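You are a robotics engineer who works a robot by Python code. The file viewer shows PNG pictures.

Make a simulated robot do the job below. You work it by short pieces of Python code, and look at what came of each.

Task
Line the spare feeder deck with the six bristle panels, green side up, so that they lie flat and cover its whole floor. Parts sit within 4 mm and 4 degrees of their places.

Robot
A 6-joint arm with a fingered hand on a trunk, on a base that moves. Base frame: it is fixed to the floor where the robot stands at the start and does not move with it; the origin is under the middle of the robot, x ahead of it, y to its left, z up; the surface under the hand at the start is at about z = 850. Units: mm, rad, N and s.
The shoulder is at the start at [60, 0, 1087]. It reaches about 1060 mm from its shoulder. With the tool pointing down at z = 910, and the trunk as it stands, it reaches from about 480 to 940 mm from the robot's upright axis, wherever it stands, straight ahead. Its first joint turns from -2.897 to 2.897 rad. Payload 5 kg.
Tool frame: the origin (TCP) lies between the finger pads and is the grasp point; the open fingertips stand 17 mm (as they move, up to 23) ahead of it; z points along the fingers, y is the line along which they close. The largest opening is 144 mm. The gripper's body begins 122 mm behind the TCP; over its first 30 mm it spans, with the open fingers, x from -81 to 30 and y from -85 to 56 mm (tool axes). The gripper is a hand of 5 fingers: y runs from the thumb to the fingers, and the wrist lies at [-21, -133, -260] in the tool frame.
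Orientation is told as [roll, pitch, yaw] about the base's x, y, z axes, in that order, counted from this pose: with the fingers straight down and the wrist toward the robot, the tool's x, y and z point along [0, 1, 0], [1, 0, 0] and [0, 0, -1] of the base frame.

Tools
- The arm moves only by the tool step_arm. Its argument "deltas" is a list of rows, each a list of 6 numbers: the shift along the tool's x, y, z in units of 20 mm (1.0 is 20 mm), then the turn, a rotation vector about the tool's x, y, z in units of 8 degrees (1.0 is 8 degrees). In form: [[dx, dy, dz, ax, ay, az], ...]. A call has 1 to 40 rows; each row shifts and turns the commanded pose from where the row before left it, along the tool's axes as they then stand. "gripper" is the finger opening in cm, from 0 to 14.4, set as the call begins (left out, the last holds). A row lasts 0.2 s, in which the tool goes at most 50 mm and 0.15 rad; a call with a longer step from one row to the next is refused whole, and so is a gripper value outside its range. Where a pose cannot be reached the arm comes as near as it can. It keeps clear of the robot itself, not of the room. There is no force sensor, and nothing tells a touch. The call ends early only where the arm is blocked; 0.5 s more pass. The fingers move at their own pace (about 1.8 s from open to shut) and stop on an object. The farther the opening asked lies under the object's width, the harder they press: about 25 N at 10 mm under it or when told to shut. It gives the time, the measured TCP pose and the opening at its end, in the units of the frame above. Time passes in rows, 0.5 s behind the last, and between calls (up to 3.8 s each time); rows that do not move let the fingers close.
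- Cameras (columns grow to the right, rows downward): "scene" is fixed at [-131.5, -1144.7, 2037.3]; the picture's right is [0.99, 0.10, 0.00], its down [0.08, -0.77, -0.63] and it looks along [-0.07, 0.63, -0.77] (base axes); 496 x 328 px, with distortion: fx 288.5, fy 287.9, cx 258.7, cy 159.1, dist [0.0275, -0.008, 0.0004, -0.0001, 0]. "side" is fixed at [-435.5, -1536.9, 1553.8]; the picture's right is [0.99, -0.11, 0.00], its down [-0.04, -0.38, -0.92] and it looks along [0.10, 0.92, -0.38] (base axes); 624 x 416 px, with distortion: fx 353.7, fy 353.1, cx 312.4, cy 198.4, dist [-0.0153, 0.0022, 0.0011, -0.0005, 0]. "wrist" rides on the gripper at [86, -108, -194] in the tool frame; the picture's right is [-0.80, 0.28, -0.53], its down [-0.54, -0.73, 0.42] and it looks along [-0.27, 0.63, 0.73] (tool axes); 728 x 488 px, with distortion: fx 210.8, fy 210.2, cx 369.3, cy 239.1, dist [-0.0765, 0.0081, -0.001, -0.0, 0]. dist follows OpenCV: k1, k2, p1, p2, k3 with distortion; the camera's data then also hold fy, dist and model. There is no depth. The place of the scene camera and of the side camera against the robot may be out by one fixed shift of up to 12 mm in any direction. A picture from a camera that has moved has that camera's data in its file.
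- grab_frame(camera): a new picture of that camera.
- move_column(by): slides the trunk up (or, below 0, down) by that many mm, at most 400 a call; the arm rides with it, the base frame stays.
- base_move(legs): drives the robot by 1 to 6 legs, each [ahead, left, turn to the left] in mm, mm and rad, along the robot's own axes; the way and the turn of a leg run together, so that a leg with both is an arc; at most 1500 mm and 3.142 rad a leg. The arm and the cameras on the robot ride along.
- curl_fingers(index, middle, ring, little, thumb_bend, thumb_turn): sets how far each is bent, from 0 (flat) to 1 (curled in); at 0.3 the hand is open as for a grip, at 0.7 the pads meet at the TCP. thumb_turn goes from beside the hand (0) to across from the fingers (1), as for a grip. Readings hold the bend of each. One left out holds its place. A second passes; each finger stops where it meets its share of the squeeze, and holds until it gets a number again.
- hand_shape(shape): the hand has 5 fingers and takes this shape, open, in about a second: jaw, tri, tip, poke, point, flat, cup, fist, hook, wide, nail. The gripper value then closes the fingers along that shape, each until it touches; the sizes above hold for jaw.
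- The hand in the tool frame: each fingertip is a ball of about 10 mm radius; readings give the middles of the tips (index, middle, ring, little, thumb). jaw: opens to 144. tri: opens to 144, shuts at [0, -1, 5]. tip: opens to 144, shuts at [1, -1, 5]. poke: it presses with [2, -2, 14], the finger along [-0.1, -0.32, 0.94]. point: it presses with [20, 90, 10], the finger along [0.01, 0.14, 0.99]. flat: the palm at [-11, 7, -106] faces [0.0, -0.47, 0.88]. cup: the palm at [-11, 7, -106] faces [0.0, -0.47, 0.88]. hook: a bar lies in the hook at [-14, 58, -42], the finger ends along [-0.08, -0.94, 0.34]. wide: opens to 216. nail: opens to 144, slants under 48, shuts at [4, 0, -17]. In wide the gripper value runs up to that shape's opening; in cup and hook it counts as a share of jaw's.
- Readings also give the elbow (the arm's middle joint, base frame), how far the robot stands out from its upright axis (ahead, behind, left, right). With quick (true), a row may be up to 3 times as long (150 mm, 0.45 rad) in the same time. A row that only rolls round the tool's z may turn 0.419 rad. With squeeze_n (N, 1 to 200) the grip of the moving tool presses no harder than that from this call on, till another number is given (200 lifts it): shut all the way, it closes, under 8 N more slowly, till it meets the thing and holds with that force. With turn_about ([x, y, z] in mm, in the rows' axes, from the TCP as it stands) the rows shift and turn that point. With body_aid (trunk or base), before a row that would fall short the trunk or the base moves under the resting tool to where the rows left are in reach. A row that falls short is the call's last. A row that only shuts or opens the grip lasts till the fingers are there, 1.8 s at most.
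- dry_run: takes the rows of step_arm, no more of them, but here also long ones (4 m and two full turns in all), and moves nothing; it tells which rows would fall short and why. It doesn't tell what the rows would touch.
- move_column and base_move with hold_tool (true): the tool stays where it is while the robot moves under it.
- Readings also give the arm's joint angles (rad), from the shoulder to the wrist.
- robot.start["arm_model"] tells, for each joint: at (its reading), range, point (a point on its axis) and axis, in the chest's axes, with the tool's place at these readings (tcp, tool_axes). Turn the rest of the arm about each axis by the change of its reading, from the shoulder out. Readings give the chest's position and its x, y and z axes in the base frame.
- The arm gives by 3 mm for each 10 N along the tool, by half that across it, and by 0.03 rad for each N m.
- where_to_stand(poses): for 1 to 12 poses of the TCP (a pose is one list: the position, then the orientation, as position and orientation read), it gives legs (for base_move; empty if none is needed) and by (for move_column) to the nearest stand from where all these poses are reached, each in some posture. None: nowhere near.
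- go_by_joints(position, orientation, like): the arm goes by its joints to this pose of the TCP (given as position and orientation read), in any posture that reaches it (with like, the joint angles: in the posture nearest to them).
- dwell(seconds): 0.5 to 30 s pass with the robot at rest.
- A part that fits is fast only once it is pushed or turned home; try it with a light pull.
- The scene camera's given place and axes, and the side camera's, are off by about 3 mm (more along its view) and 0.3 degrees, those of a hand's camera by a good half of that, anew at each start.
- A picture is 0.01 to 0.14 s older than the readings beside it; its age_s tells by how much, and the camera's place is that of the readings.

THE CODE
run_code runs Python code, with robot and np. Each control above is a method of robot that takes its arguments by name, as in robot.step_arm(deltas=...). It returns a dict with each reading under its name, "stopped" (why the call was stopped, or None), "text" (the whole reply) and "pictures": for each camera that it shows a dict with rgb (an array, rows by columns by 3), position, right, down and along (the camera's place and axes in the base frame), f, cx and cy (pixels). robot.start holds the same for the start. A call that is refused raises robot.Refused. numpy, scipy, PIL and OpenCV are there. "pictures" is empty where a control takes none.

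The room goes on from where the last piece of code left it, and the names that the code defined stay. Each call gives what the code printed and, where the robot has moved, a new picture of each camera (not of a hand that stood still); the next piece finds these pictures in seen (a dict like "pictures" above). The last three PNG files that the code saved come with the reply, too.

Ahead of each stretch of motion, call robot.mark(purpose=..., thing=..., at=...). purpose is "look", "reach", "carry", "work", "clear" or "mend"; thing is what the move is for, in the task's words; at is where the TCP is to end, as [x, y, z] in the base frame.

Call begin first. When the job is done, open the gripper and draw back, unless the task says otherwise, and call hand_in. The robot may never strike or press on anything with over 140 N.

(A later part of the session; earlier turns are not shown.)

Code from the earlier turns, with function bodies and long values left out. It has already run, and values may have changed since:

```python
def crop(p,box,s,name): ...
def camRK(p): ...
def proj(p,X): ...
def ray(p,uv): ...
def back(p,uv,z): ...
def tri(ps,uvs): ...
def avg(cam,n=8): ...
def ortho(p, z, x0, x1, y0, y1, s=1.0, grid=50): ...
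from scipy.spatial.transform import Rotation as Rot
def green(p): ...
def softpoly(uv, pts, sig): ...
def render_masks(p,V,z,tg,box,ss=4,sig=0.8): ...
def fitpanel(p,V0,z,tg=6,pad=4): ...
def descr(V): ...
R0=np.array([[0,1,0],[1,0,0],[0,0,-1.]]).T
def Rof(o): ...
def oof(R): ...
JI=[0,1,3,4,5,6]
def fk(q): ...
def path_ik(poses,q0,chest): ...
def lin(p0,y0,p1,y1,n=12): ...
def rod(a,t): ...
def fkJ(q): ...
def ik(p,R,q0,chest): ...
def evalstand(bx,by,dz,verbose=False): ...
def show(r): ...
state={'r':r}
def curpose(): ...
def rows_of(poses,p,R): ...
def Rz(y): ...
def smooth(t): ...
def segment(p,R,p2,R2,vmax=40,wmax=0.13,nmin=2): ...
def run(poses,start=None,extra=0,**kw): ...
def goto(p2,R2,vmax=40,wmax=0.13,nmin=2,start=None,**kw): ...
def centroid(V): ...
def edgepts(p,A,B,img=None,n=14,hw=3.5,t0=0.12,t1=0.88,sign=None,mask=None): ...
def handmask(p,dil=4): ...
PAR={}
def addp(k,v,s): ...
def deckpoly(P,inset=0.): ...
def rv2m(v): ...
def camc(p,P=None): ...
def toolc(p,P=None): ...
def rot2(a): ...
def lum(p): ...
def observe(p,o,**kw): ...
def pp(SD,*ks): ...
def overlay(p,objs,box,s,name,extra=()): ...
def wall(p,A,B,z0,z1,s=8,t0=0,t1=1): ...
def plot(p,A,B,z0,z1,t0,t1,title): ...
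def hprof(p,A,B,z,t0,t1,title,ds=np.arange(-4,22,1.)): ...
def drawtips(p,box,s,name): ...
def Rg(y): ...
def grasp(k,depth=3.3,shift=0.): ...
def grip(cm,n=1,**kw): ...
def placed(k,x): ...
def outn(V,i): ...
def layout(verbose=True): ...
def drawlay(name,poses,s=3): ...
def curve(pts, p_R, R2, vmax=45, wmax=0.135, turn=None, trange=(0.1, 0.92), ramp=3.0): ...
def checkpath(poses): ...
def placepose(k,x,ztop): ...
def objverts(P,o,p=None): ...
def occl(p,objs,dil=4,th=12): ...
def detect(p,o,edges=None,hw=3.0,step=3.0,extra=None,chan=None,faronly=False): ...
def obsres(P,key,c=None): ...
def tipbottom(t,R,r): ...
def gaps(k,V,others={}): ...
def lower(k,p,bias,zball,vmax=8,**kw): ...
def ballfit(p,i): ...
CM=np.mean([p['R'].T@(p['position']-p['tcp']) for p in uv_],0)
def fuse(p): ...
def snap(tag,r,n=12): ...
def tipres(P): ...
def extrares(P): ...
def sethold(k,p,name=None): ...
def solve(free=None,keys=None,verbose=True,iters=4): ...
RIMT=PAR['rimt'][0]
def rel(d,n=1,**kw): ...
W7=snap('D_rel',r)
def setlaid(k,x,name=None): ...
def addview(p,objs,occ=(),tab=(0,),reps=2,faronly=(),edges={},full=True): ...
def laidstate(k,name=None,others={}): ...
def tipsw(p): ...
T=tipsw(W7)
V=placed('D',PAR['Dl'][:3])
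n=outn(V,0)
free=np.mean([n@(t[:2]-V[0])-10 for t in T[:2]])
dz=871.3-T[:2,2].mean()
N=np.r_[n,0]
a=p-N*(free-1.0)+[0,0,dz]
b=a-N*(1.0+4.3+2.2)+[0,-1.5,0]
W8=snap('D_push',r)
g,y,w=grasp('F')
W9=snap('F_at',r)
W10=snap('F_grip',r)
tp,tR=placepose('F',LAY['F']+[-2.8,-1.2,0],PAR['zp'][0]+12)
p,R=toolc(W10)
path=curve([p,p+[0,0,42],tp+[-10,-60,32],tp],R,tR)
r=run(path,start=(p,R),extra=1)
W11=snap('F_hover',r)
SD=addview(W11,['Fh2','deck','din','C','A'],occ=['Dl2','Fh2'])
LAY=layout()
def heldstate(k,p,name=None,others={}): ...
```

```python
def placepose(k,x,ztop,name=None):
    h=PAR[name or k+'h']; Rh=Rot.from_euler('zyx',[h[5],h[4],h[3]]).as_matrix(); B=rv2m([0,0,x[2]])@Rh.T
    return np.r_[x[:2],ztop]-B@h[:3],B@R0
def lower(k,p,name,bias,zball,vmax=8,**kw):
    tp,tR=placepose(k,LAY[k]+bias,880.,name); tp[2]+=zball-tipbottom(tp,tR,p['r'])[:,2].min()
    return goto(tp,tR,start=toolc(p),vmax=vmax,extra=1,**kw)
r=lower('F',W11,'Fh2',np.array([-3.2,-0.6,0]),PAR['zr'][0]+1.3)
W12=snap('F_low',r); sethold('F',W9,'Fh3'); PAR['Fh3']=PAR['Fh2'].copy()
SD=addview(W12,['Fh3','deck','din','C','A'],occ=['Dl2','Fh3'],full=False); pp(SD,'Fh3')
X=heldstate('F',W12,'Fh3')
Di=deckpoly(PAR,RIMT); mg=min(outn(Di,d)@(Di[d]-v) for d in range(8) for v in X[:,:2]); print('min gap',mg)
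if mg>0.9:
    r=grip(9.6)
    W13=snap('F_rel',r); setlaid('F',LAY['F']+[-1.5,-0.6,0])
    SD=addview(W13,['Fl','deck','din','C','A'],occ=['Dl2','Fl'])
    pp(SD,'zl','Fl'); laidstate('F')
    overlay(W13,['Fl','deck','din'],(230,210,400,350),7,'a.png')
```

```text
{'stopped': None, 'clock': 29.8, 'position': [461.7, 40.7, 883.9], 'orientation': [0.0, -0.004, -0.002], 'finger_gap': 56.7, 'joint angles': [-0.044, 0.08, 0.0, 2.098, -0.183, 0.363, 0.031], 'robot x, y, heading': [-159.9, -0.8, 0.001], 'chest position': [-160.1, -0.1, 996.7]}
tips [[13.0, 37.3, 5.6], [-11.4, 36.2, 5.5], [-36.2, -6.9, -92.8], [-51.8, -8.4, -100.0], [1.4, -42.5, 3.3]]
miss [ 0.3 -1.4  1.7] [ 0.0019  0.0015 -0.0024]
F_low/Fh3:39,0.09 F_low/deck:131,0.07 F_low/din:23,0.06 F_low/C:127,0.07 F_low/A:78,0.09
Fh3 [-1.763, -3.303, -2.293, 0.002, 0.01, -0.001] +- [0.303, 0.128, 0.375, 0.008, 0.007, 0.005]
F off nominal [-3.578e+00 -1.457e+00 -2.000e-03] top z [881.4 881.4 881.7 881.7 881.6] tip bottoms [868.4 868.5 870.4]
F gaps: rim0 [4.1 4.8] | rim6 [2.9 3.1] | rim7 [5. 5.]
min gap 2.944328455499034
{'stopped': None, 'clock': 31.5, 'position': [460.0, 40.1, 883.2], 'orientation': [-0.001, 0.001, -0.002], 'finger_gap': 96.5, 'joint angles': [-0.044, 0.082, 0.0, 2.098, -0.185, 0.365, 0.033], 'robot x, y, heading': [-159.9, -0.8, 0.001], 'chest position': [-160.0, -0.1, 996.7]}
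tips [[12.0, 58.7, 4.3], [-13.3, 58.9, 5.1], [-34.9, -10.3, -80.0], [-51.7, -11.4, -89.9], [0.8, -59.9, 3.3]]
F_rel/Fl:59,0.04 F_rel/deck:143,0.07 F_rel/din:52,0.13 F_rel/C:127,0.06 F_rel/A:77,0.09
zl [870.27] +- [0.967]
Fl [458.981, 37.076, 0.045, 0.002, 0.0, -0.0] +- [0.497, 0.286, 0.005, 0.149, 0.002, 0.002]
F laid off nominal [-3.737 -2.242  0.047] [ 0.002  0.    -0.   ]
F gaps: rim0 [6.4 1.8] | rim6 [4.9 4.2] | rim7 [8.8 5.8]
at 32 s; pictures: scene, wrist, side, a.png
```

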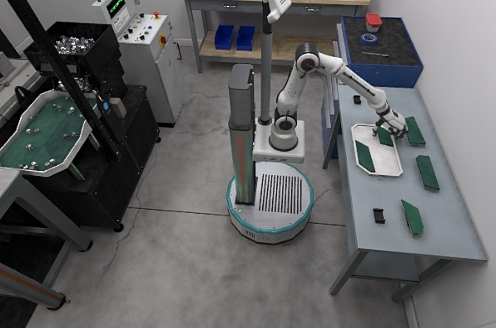

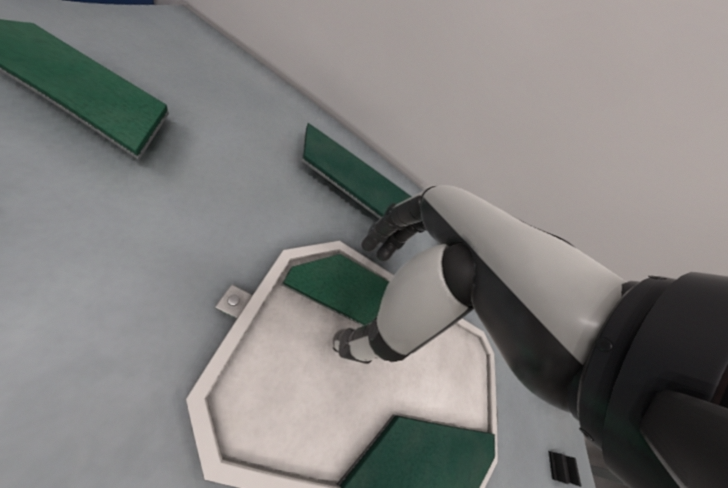

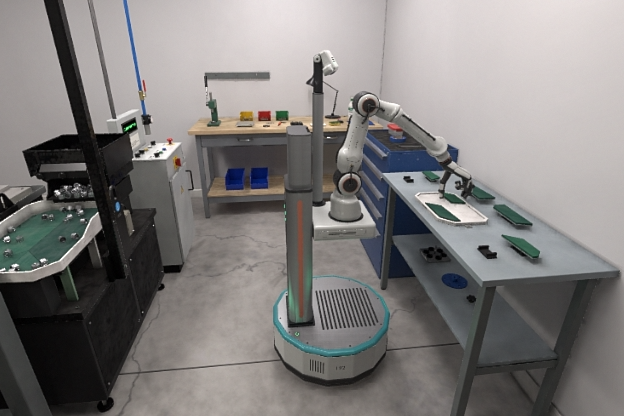

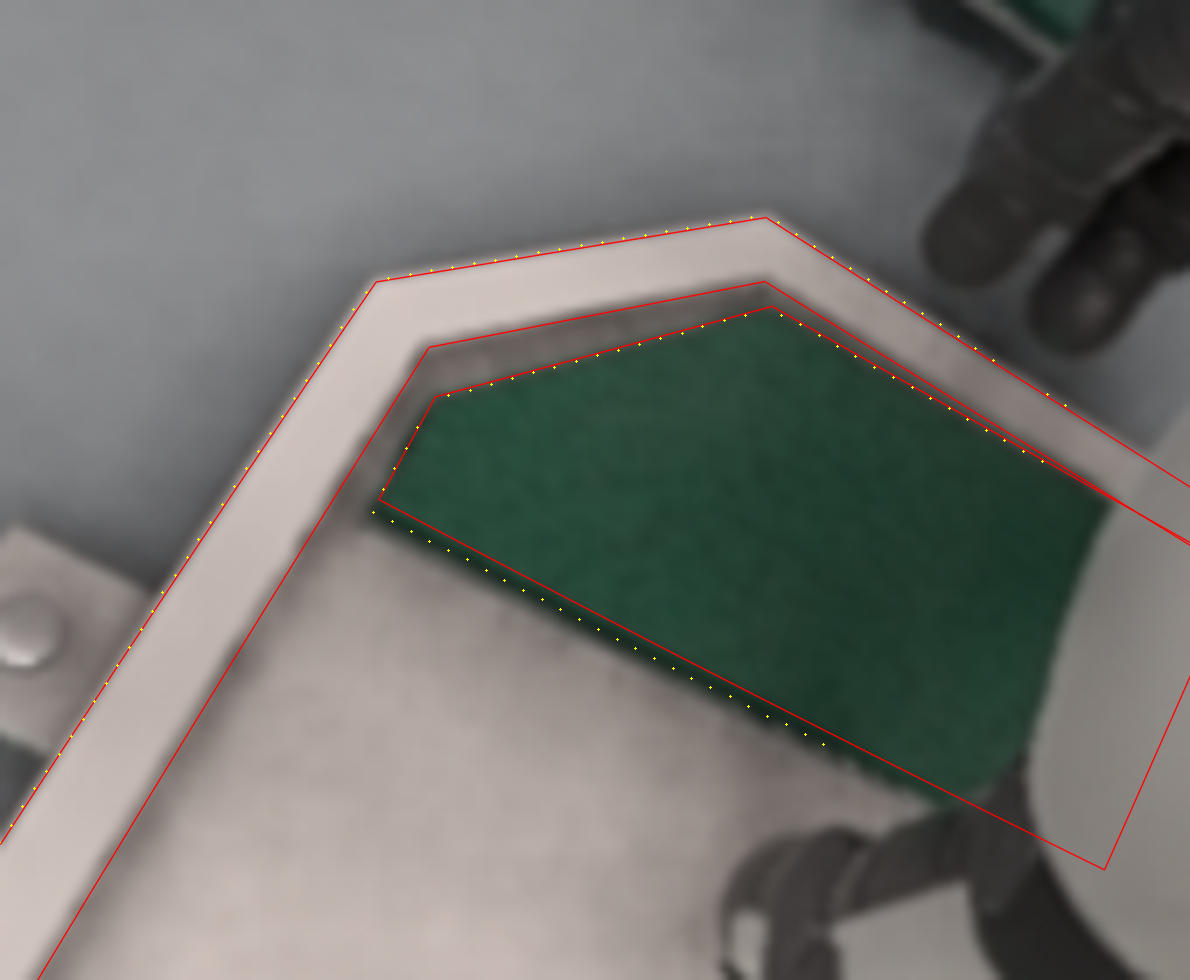

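```python
T=tipsw(W13); V=placed('F',PAR['Fl'][:3]); n=outn(V,2); print(np.round(T,1),n)
p,R=toolc(W13); th=T[2]; dz=871.2-th[2]
# thumb contact 14 mm right of the middle, then diagonal push
yc=PAR['Fl'][1]-14; e=V[3]-V[2]; pc=V[2]+e*(yc-V[2][1])/e[1]+n*10
a=p+np.r_[pc+n*1.0-th[:2],dz]
Vt=placed('F',LAY['F']+[0.9,1.2,0]); tt=(yc-V[2][1])/e[1]; pe=Vt[2]+(Vt[3]-Vt[2])*tt+outn(Vt,2)*10
b=p+np.r_[pe+[1.6,1.0]-th[:2],dz]; c=b+[0.4,2.5,0]
print(a-p,b-a)
path=[(p+(a-p)*[.2,.3,.4],R),(p+(a-p)*[.65,.85,.92],R),(a,R),((a+b)/2,R),(b,R),(c,R)]
robot.mark(purpose='work',thing='slide the second bristle panel into the deck corner',at=[float(v) for v in c])
r=run(path,start=(p,R),extra=1)
W14=snap('F_push',r); setlaid('F',LAY['F']+[0.7,0.5,0],'Fl2')
SD=addview(W14,['Fl2','deck','din','C','A'],occ=['Dl2','Fl2'])
pp(SD,'zl','Fl2'); LAY=layout(False); laidstate('F','Fl2')
overlay(W14,['Fl2','deck','din'],(230,210,400,350),7,'a.png')
```

```text
[[519.5  52.4 878.7]
 [519.6  27.1 878. ]
 [400.9  41.4 879.7]] [-0.99983582 -0.01811997]
[ 15.93911844 -18.54720629  -8.48060879] [6.61715094 6.40482324 0.        ]
{'stopped': None, 'clock': 33.4, 'position': [481.8, 29.5, 875.2], 'orientation': [-0.004, 0.007, 0.0], 'finger_gap': 96.5, 'joint angles': [-0.021, 0.154, 0.0, 2.03, -0.136, 0.37, -0.04], 'robot x, y, heading': [-160.0, -0.8, 0.001], 'chest position': [-160.3, -0.3, 996.7]}
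tips [[12.0, 58.7, 4.3], [-13.3, 58.9, 5.1], [-34.5, -9.7, -78.7], [-51.9, -12.2, -88.2], [-2.5, -60.7, 4.7]]
miss [-1.9 -1.4  0.7] [-0.0014  0.0077  0.0021]
F_push/Fl2:64,0.09 F_push/deck:161,0.11 F_push/din:33,0.15 F_push/C:107,0.04 F_push/A:85,0.06
zl [870.274] +- [0.899]
Fl2 [463.507, 38.23, -0.002, -0.006, 0.0, 0.0] +- [0.4, 0.285, 0.004, 0.149, 0.002, 0.002]
F laid off nominal [ 0.817 -0.845 -0.   ] [-0.006  0.     0.   ]
F gaps: rim0 [-0.2  0.2] | rim6 [2.3 2.3] | rim7 [1.5 1.3]
at 34 s; pictures: scene, wrist, side, a.png
```

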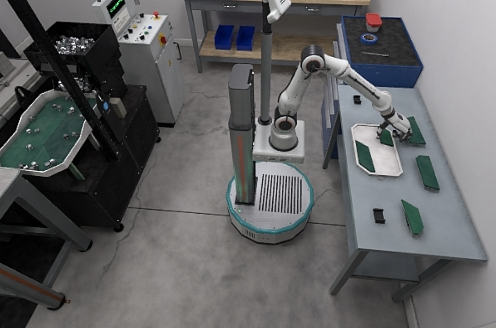

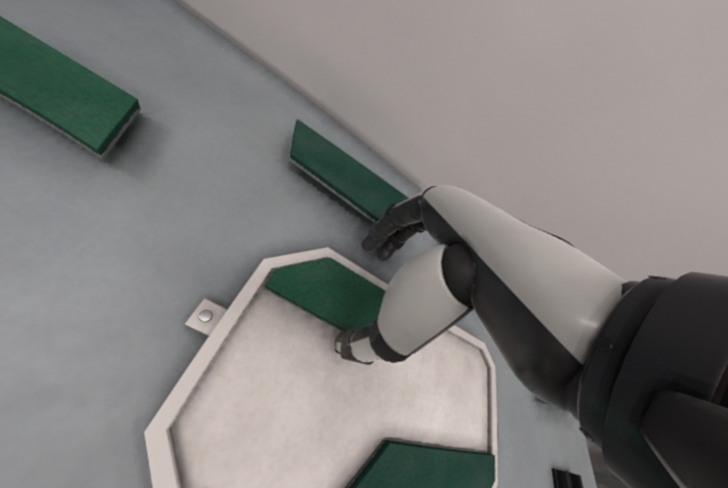

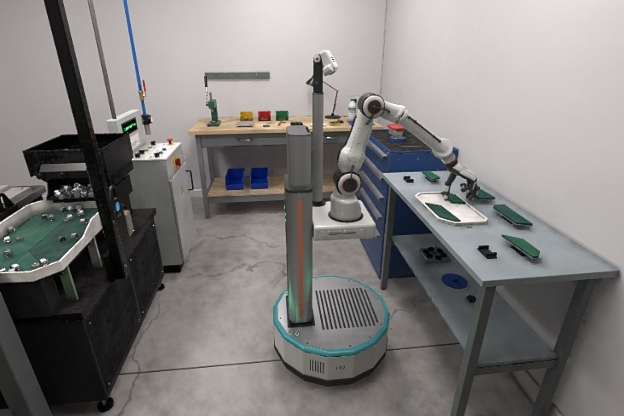

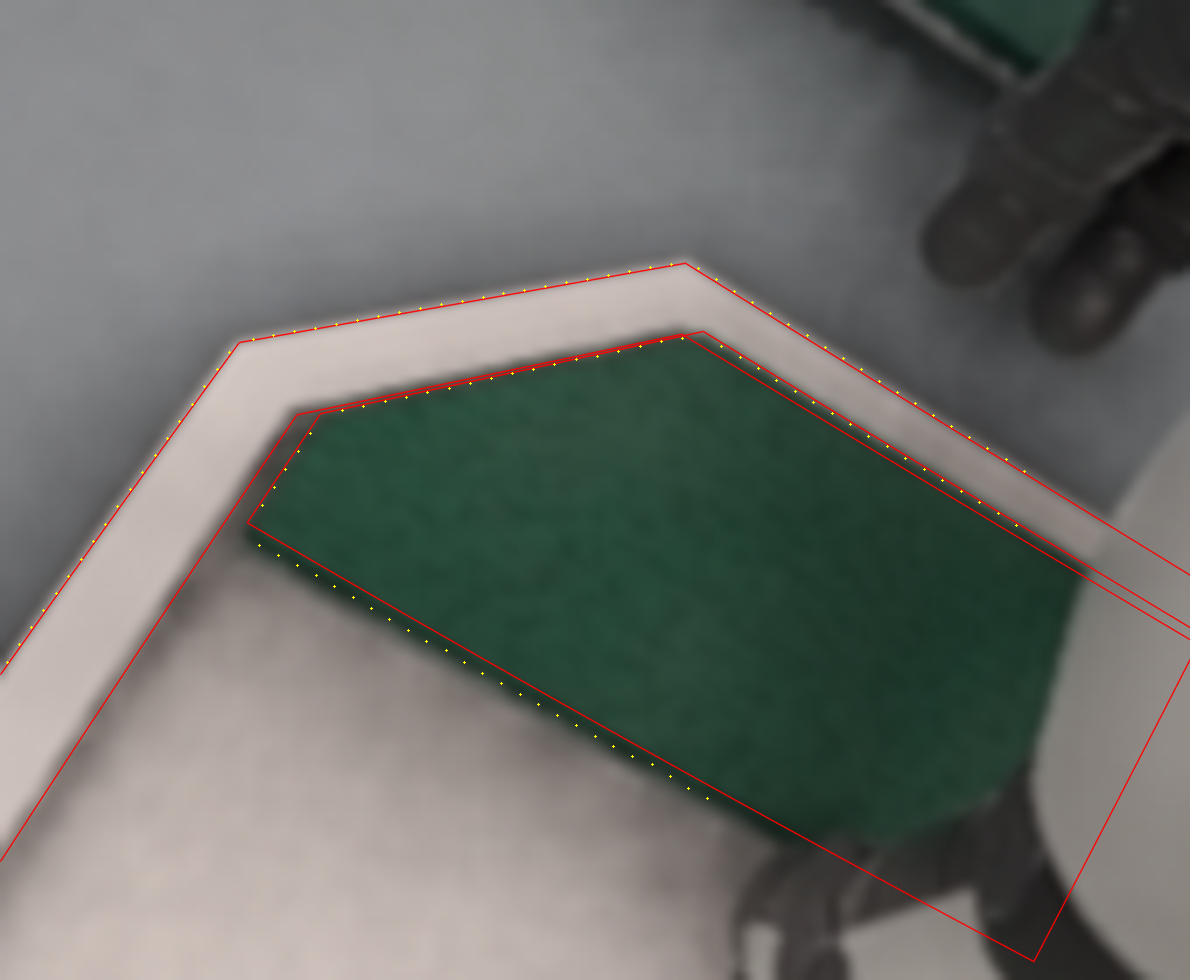

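```python
def tilted(k,x,low,ang,name=None):
    # tool pose for panel at x, its +y (low=+1) or -y (low=-1) end dipped by ang; z to be set afterwards
    h=PAR[name] if name else np.array([-1.3,0,-2.2,0,.012,-grasp(k)[1]])
    Rh=Rot.from_euler('zyx',[h[5],h[4],h[3]]).as_matrix(); Rp=rv2m([-low*ang,0,0])@rv2m([0,0,x[2]]); B=Rp@Rh.T
    return np.r_[x[:2],884.]-B@h[:3],B@R0
for dz in (-60,-30,0):
  chest=np.array([-160,0,1086.+dz]); print('dz',dz)
  for k in 'BEAC':
    g,y,w=grasp(k); q,e=path_ik(lin([480,30,950],0,g,y,15),np.array(state['r']['joint angles']),chest)[-1]
    for low in (1,-1):
        tp,tR=tilted(k,LAY[k],low,np.radians(7)); tp=tp+[0,0,12]
        turn=(np.pi-0)%(2*np.pi)-2*np.pi
        path=curve([g,g+[0,0,45],(g+tp)/2+[-30,0,55],tp+[0,0,25],tp],Rg(y),tR,turn=turn,trange=(0.15,0.92))
        o=path_ik(path,q,chest); a=np.array([x for x,e in o]); print(k,low,len(path),'end',np.round(a[-1][JI],2),'j6',a[:,5].min().round(2),a[:,5].max().round(2),'step',np.abs(np.diff(a,axis=0)).max().round(2),round(max(e for x,e in o),1))
```

```text
dz -60
B 1 29 end [ 0.09  0.85  1.   -1.15  2.51  2.11] j6 0.54 2.61 step 0.31 0.0
B -1 29 end [ 0.18  0.88  0.94 -1.1   2.64  1.84] j6 0.55 2.89 step 0.32 0.0
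E 1 31 end [-0.18  0.46  1.64 -0.72  2.12  2.63] j6 0.45 2.2 step 0.41 0.0
E -1 31 end [-0.07  0.44  1.66 -0.58  2.1   2.42] j6 0.45 2.24 step 0.42 0.0
A 1 29 end [-0.14  0.63  1.37 -0.88  2.28  2.43] j6 0.46 2.41 step 0.29 0.0
A -1 29 end [-0.04  0.61  1.39 -0.73  2.25  2.25] j6 0.46 2.48 step 0.3 0.0
C 1 31 end [ 0.13  0.65  1.34 -1.03  2.24  2.2 ] j6 0.63 2.32 step 0.13 0.0
C -1 31 end [ 0.23  0.68  1.27 -0.95  2.33  1.94] j6 0.63 2.39 step 0.12 0.0
dz -30
B 1 29 end [ 0.09  0.88  1.04 -1.06  2.4   2.2 ] j6 0.47 2.49 step 0.34 0.0
B -1 29 end [ 0.18  0.9   0.97 -1.    2.51  1.95] j6 0.47 2.68 step 0.36 0.0
E 1 31 end [-0.18  0.5   1.66 -0.66  2.02  2.68] j6 0.37 2.1 step 0.47 0.0
E -1 31 end [-0.07  0.47  1.69 -0.53  2.    2.46] j6 0.37 2.14 step 0.48 0.0
A 1 29 end [-0.14  0.67  1.4  -0.82  2.18  2.49] j6 0.39 2.3 step 0.32 0.0
A -1 29 end [-0.04  0.64  1.42 -0.67  2.16  2.3 ] j6 0.39 2.37 step 0.33 0.0
C 1 31 end [ 0.13  0.69  1.36 -0.98  2.15  2.27] j6 0.57 2.22 step 0.13 0.0
C -1 31 end [ 0.23  0.71  1.3  -0.89  2.23  2.01] j6 0.57 2.29 step 0.12 0.0
dz 0
B 1 29 end [ 0.09  0.91  1.06 -0.99  2.31  2.28] j6 0.4 2.38 step 0.38 0.0
B -1 29 end [ 0.18  0.93  1.   -0.92  2.4   2.03] j6 0.4 2.54 step 0.4 0.0
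E 1 31 end [-0.18  0.54  1.68 -0.62  1.94  2.73] j6 0.29 2.01 step 0.57 0.0
E -1 31 end [-0.07  0.52  1.7  -0.49  1.92  2.5 ] j6 0.29 2.05 step 0.56 0.0
A 1 29 end [-0.14  0.7   1.41 -0.77  2.1   2.55] j6 0.33 2.21 step 0.35 0.0
A -1 29 end [-0.04  0.68  1.44 -0.63  2.07  2.35] j6 0.33 2.27 step 0.36 0.0
C 1 31 end [ 0.13  0.72  1.38 -0.93  2.07  2.32] j6 0.52 2.13 step 0.13 0.0
C -1 31 end [ 0.23  0.75  1.32 -0.83  2.14  2.07] j6 0.52 2.19 step 0.12 0.0
at 34 s; pictures: none, as the robot has not moved
```

```python
p,R=curpose()
robot.mark(purpose='clear',thing='second bristle panel',at=[float(v) for v in p+[-5,-3,48]])
r=run([(p+[-5,-3,0.5],R),(p+[-6,-3,3],R)])
r=robot.move_column(by=45); state['r']=r; show(r)
g,y,w=grasp('B'); print(g,np.degrees(y),w)
p,R=curpose()
path=curve([p,(p+g)/2+[0,0,34],g+[0,0,40],g],R,Rg(y),trange=(0.05,0.75))
checkpath(path); print(np.round([a for a,b in path]))
robot.mark(purpose='reach',thing='third bristle panel (far-right place)',at=[float(v) for v in g])
r=run(path,extra=1,gripper=9.8)
W15=snap('B_at',r)
SD=addview(W15,['B','A','deck','din','Fl2'],occ=['Dl2','Fl2'],tab=())
pp(SD,'zp','zr','mount','vB_at','VB'); print(grasp('B'),toolc(W15)[0])
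overlay(W15,['B','deck','din','Fl2','Dl2','A'],(0,0,560,488),2.5,'a.png')
```

```text
{'stopped': None, 'clock': 34.4, 'position': [478.5, 29.6, 876.7], 'orientation': [-0.001, -0.001, 0.0], 'finger_gap': 93.8, 'joint angles': [-0.016, 0.134, 0.0, 2.051, -0.126, 0.358, -0.044], 'robot x, y, heading': [-159.9, -0.8, 0.001], 'chest position': [-159.9, -0.1, 996.6]}
tips [[12.0, 58.7, 4.3], [-13.3, 58.9, 5.1], [-34.5, -9.7, -78.7], [-51.9, -12.2, -88.2], [2.9, -57.2, 4.9]]
miss [ 2.7  3.1 -1.5] [ 0.003 -0.008 -0.   ]
{'stopped': None, 'clock': 35.6, 'position': [478.4, 28.6, 921.8], 'orientation': [-0.001, -0.001, 0.0], 'finger_gap': 97.3, 'joint angles': [-0.016, 0.131, 0.0, 2.051, -0.129, 0.361, -0.042], 'robot x, y, heading': [-159.9, -0.8, 0.001], 'chest position': [-160.0, 0.2, 1040.5]}
tips [[12.0, 58.7, 4.3], [-13.3, 58.9, 5.1], [-34.5, -9.7, -78.7], [-51.9, -12.2, -88.2], [0.4, -59.6, 5.5]]
[ 618.80024513 -192.14208525  882.76721762] -1.2761498889235998 66.26203742162866
rows 10 min [-0.01  0.14  1.44 -0.11  0.36 -0.79] max [ 0.35  0.63  2.03  0.3   0.58 -0.07] step 0.14 err 0.0
every row is in reach
fingertips at the last pose, as now bent (base frame): [[676.0, -183.0, 880.0], [677.0, -208.0, 880.0], [606.0, -228.0, 963.0], [603.0, -245.0, 972.0], [559.0, -192.0, 878.0]]
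[[ 482.   23.  923.]
 [ 493.    5.  925.]
 [ 512.  -24.  928.]
 [ 534.  -58.  930.]
 [ 555.  -92.  932.]
 [ 577. -127.  931.]
 [ 599. -161.  924.]
 [ 614. -185.  907.]
 [ 619. -192.  889.]
 [ 619. -192.  883.]]
{'stopped': None, 'clock': 38.6, 'position': [617.1, -193.7, 883.8], 'orientation': [0.004, -0.013, -0.022], 'finger_gap': 98.4, 'joint angles': [0.353, 0.621, 0.0, 1.449, 0.311, 0.555, -0.812], 'robot x, y, heading': [-159.9, -0.8, 0.001], 'chest position': [-160.4, -0.3, 1040.8]}
tips [[11.4, 59.3, 4.6], [-13.3, 58.9, 5.1], [-35.1, -10.5, -77.7], [-51.9, -12.2, -88.2], [-0.3, -59.7, 4.2]]
miss [-1.7 -1.6  1. ] [0.004  0.0009 0.0003]
B_at/B:78,0.09 B_at/A:171,0.06 B_at/deck:143,0.08 B_at/din:12,0.04 B_at/Fl2:71,0.09
zp [880.689] +- [0.738]
zr [865.813] +- [0.728]
mount [-0.4111, 1.4053, -0.1343, -0.0013, 0.0005, 0.0013] +- [0.549, 0.682, 0.738, 0.0, 0.0, 0.0]
vB_at [0.5764, -0.0423, 0.1667, 0.0004, -0.0004, -0.0002] +- [0.169, 0.162, 0.216, 0.001, 0.001, 0.001]
VB [653.934, -93.126, 649.394, -299.533, 585.702, -281.08, 584.972, -112.925, 604.888, -93.341] +- [0.751, 0.59, 0.859, 0.712, 0.794, 0.683, 0.714, 0.653, 0.793, 0.58]
(array([ 618.52816583, -191.9379047 ,  882.68867222]), np.float64(-0.021991599346625302), np.float64(66.44843844606444)) [ 617.24839728 -193.87592272  883.92700931]
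at 39 s; pictures: scene, wrist, side, a.png
```

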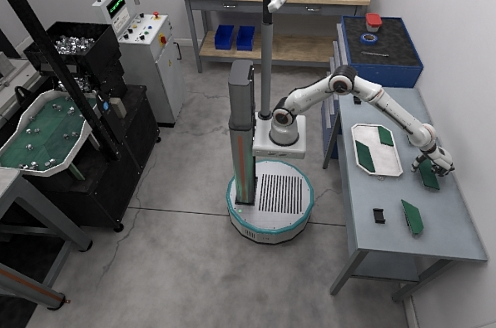

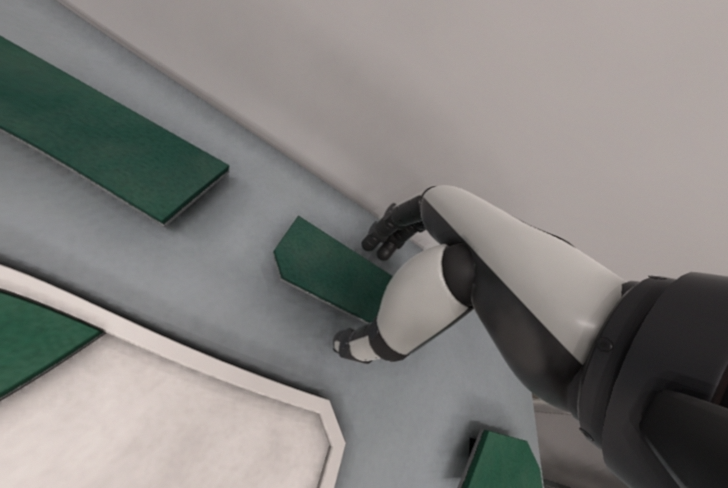

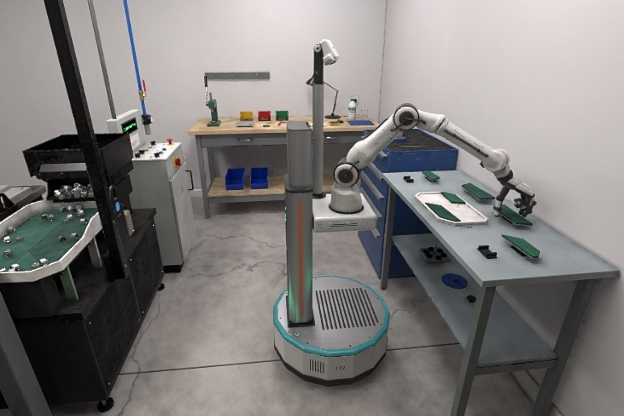

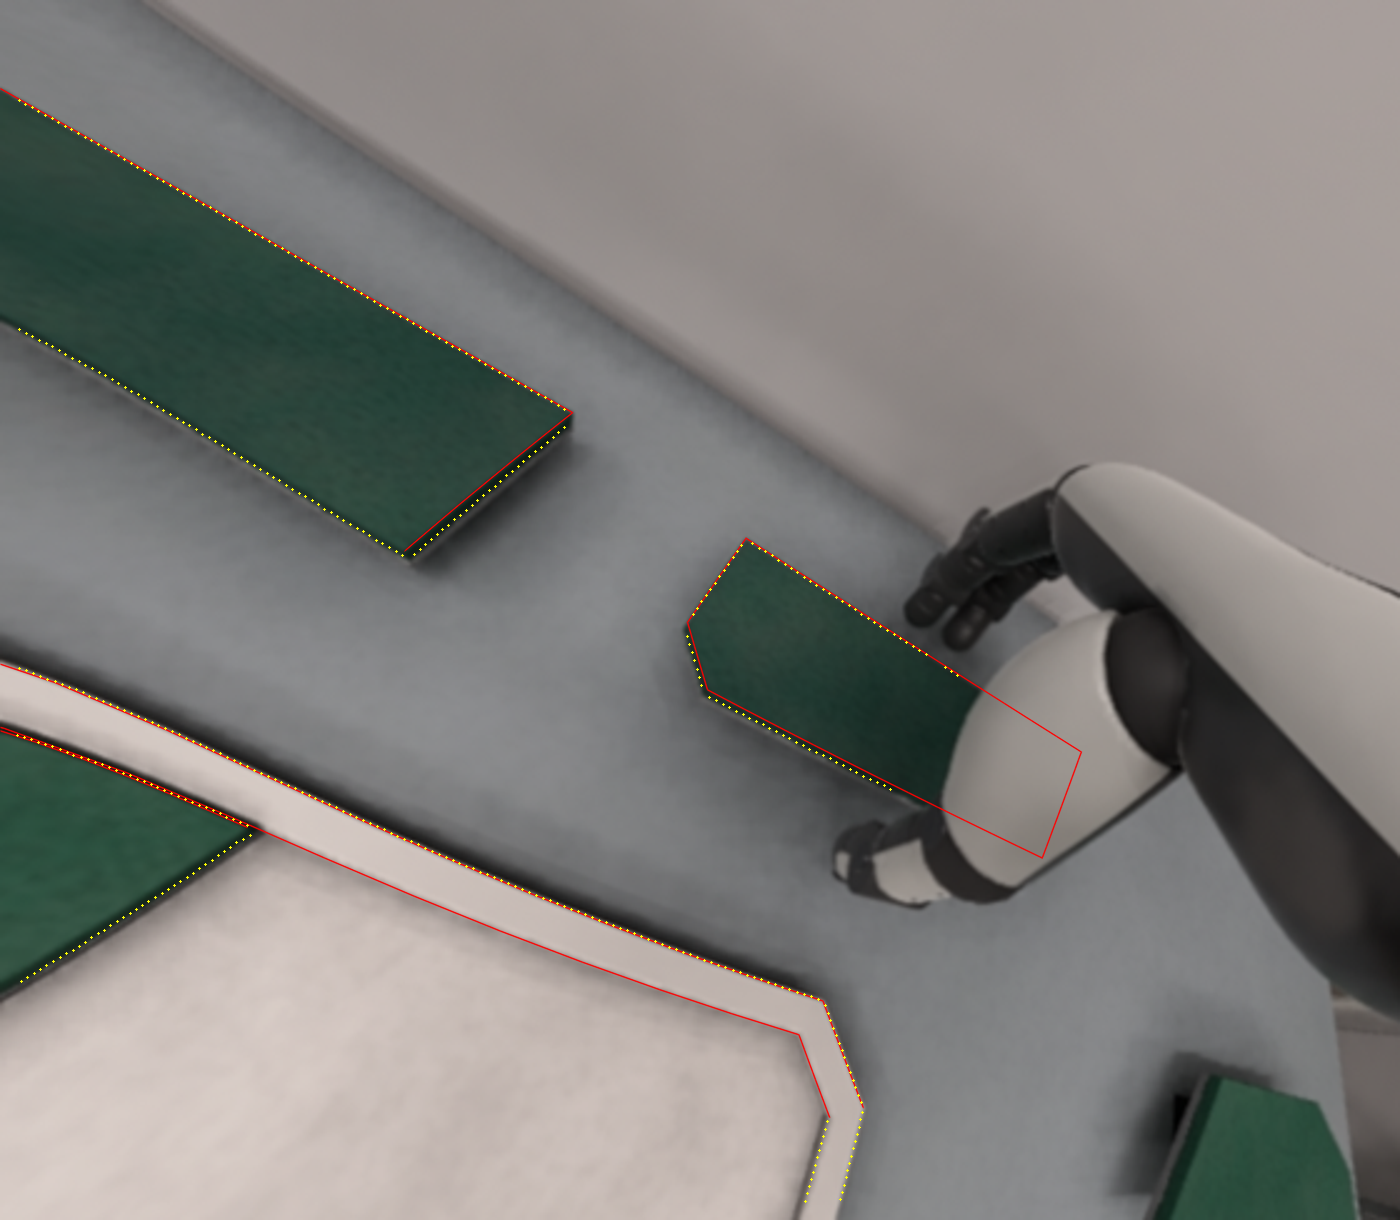

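```python
def closeon(k,p,depth=3.5,sq=9):
    g,y,w=grasp(k); t,R=toolc(p); g[2]=PAR['zp'][0]-depth+4.9
    d=g-t; print('fix',np.round(d,1))
    rows=rows_of([(g,R)],t,R) if np.abs(d).max()>0.9 else []
    r=robot.step_arm(deltas=rows+[[0]*6],gripper=(w-17)/10,squeeze_n=sq); state['r']=r; show(r); return r
r=closeon('B',W15)
W16=snap('B_grip',r); sethold('B',W16)
SD=addview(W16,['Bh','A','deck','din','Fl2'],occ=['Dl2','Fl2','Bh'],tab=(),full=False); pp(SD,'Bh'); print(toolc(W16)[0])
LAY=layout()
LAID={'D':placed('D',PAR['Dl2'][:3]),'F':placed('F',PAR['Fl2'][:3])}
for b in ([0,0,0],[-8,0,0],[-12,0.5,0],[-12,1,0]): gaps('B',placed('B',LAY['B']+b),LAID)
overlay(W16,['Bh'],(230,190,430,370),6,'a.png')
```

```text
fix [ 1.3  1.9 -1.8]
{'stopped': None, 'clock': 39.5, 'position': [619.4, -192.7, 883.1], 'orientation': [0.004, -0.014, -0.022], 'finger_gap': 63.8, 'joint angles': [0.349, 0.625, 0.0, 1.445, 0.307, 0.555, -0.805], 'robot x, y, heading': [-159.9, -0.8, 0.001], 'chest position': [-160.4, -0.3, 1040.8]}
tips [[12.3, 39.3, 5.2], [-12.8, 39.4, 6.2], [-35.1, -10.5, -77.7], [-51.9, -12.2, -88.2], [-0.2, -46.3, 4.5]]
B_grip/Bh:60,0.07 B_grip/A:172,0.06 B_grip/deck:142,0.05 B_grip/din:11,0.09 B_grip/Fl2:72,0.07
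Bh [-0.125, -3.131, -2.694, -0.004, 0.013, 0.034] +- [0.277, 0.103, 0.389, 0.006, 0.006, 0.005]
[ 619.10892871 -191.77141052  883.23139079]
half gap 0.87 rim gap 0.89
A1 rim [1.  0.5]; B2 rim [0.6 0.9]; B3 rim [1.  1.4]; B4 rim [1.1 1.2]; C3 rim [0.7 0.8]; D1 rim [0.4 0.3]; D2 rim [0.5 1.3]; D3 rim [0.9 0.9]; E0 rim [1.  1.1]; E1 rim [-1.1  0.6]; E2 rim [3.4 0.6]; F0 rim [0.7 0.7]; F3 rim [1.2 1.3]; F4 rim [1.4 1.1]; D0 cut0 [1.2 0.7]; E3 cut0 [0.8 0.7]; A0 cut0 [0.7 1. ]; C0 cut0 [1.  0.7]; A2 cut1 [0.9 0.9]; C2 cut1 [0.7 0.9]; F2 cut1 [0.5 1.2]; B0 cut1 [1.  0.7]; D4 cut2 [0.9 0.6]; E4 cut2 [0.6 0.9]; A3 cut3 [0.8 0.7]; C1 cut3 [0.7 0.8]; F1 cut4 [1.1 1.1]; B1 cut4 [1.1 1.1]
B gaps: rim0 [0.6 0.9] | rim1 [1.  1.4] | rim2 [1.1 1.2] | F [1.5 1.4]
B gaps: rim0 [8.6 8.9] | rim1 [6.7 7.1] | rim2 [1.2 1.3] | F [3.8 3.6]
B gaps: rim0 [12.6 12.9] | rim1 [ 9.9 10.3] | rim2 [1.7 1.8] | F [4.4 4.3]
B gaps: rim0 [12.6 12.9] | rim1 [10.3 10.7] | rim2 [2.2 2.3] | F [3.9 3.8]
at 39 s; pictures: scene, wrist, side, a.png
```

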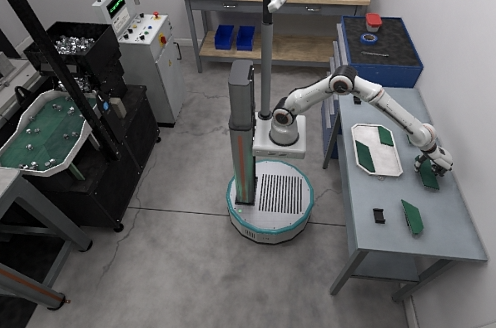

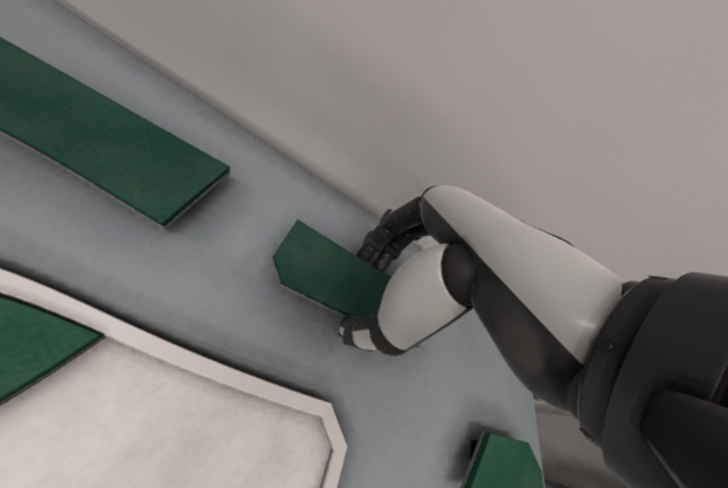

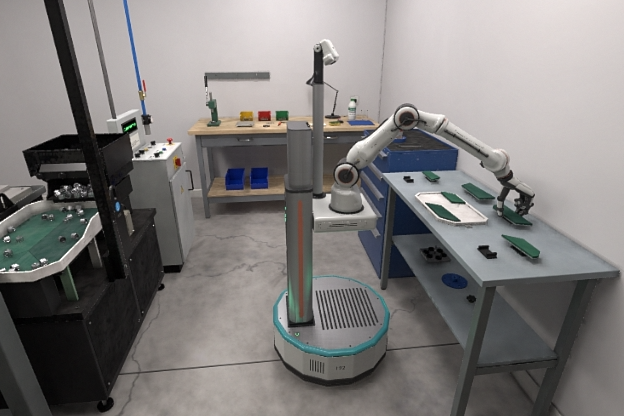

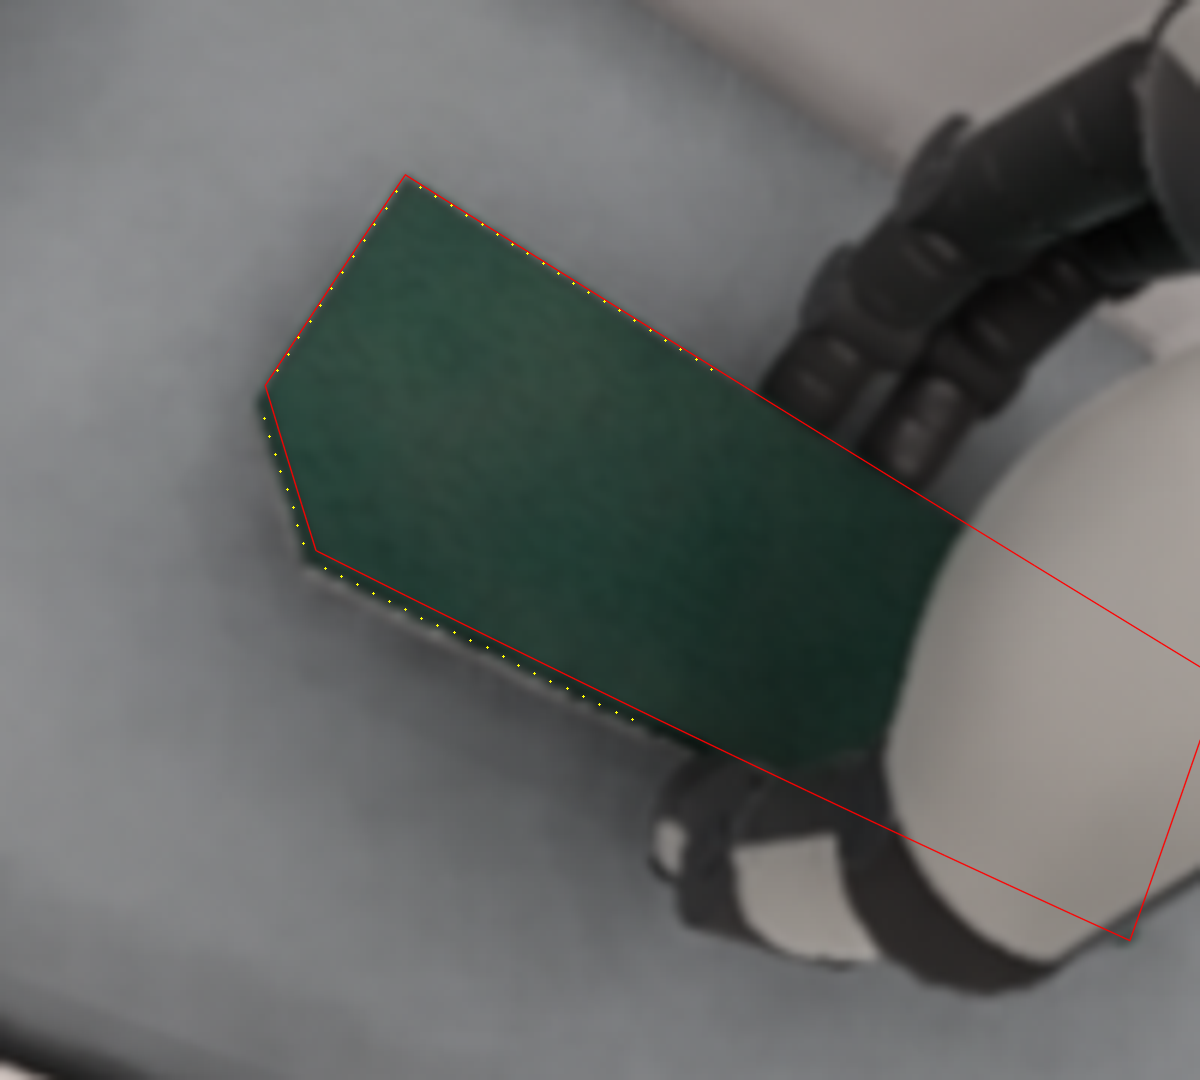

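```python
TH=12.
def tiltpose(k,x,low,ang,name,lift=1.5):
    # flat final pose x, turned by ang about its lowest bottom corner, which hangs 'lift' over the floor
    zl=PAR['zl'][0]; V=placed(k,x); j=np.argmax(low*V[:,1]); piv=np.r_[V[j],zl-TH]
    Rt=rv2m([-low*ang,0,0]); c=piv+Rt@(np.r_[x[:2],zl]-piv)+[0,0,lift]; Rp=Rt@rv2m([0,0,x[2]])
    h=PAR[name]; Rh=Rot.from_euler('zyx',[h[5],h[4],h[3]]).as_matrix(); B=Rp@Rh.T
    return c-B@h[:3],B@R0
def carrypath(p,R,tp,tR,mid,up=45,rise=22):
    y0=oof(R)[2]; y1=np.arctan2((tR@R0.T)[1,0],(tR@R0.T)[0,0]); turn=(y1-y0)%(2*np.pi)-2*np.pi
    return curve([p,p+[0,0,up],mid,tp+[0,0,rise],tp],R,tR,turn=turn,trange=(0.14,0.93),wmax=0.13)
xB=LAY['B']+[-12,1.5,0]
tp,tR=tiltpose('B',xB,1,np.radians(4),'Bh'); print(tp,np.round(tipbottom(tp,tR,W16['r']),1))
p,R=toolc(W16); hp=tp+[0,0,14]
path=carrypath(p,R,hp,tR,(p+hp)/2+[-25,0,40]); checkpath(path)
rows=np.array(rows_of(path,p,R)); print(np.linalg.norm(rows[:,3:],axis=1).max()*np.radians(8))
print('max x of camera',max((a+b@CM)[0] for a,b in path),'wrist',max((a+b@[-21,-133,-260])[0] for a,b in path))
print(np.round([np.r_[a,np.degrees(oof(b)[2])] for a,b in path[::3]]))
```

```text
[ 445.3931981  -115.5499459   882.20321054] [[ 405.6 -126.8  868.4]
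 [ 406.4 -101.8  865.5]
 [ 491.6 -117.3  867.2]]
rows 29 min [ 0.02  0.42  1.02 -1.22  0.5  -0.79] max [0.35 0.84 1.65 0.29 2.5  2.17] step 0.33 err 0.0
every row is in reach
fingertips at the last pose, as now bent (base frame): [[406.0, -125.0, 890.0], [407.0, -100.0, 888.0], [458.0, -74.0, 970.0], [460.0, -56.0, 978.0], [492.0, -116.0, 889.0]]
0.12660418797188908
max x of camera 627.5390780166164 wrist 589.3951186919783
[[ 619. -192.  891.   -1.]
 [ 595. -184.  923.  -14.]
 [ 573. -176.  928.  -36.]
 [ 554. -170.  929.  -58.]
 [ 537. -163.  929.  -80.]
 [ 520. -156.  928. -101.]
 [ 503. -149.  927. -123.]
 [ 485. -140.  925. -145.]
 [ 466. -128.  921. -167.]
 [ 446. -116.  903.  178.]]
at 39 s; pictures: scene, wrist, side
```

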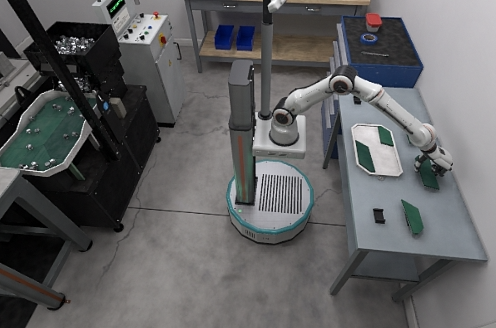

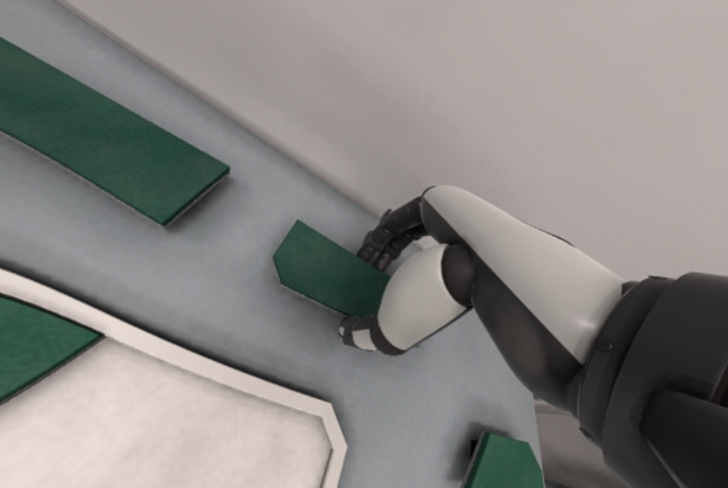

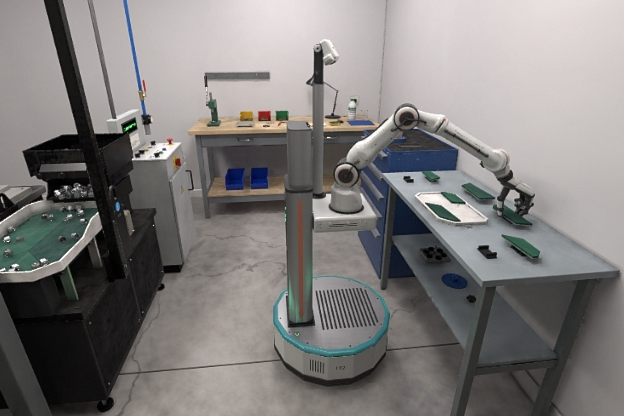

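```python
robot.mark(purpose='carry',thing='third bristle panel to the far-right corner of the deck',at=[float(v) for v in tp])
r=run(path,start=(p,R),extra=1)
W17=snap('B_hover',r); sethold('B',W16,'Bh2'); PAR['Bh2']=PAR['Bh'].copy()
overlay(W17,['Bh2','deck','din','Fl2','Dl2','E'],(0,0,728,488),2,'a.png')
```

```text
{'stopped': None, 'clock': 45.7, 'position': [446.0, -114.9, 894.4], 'orientation': [0.081, -0.012, 3.103], 'finger_gap': 60.6, 'joint angles': [0.115, 0.827, 0.0, 1.08, -1.031, 2.41, 2.178], 'robot x, y, heading': [-159.9, -0.8, 0.001], 'chest position': [-160.2, 0.1, 1040.8]}
tips [[13.1, 39.1, 5.4], [-11.7, 38.4, 5.0], [-36.2, -6.4, -93.4], [-51.7, -6.8, -99.9], [1.5, -45.4, 3.9]]
miss [ 0.6  0.6 -1.8] [-0.0072  0.0013 -0.0026]
at 46 s; pictures: scene, wrist, side, a.png
```

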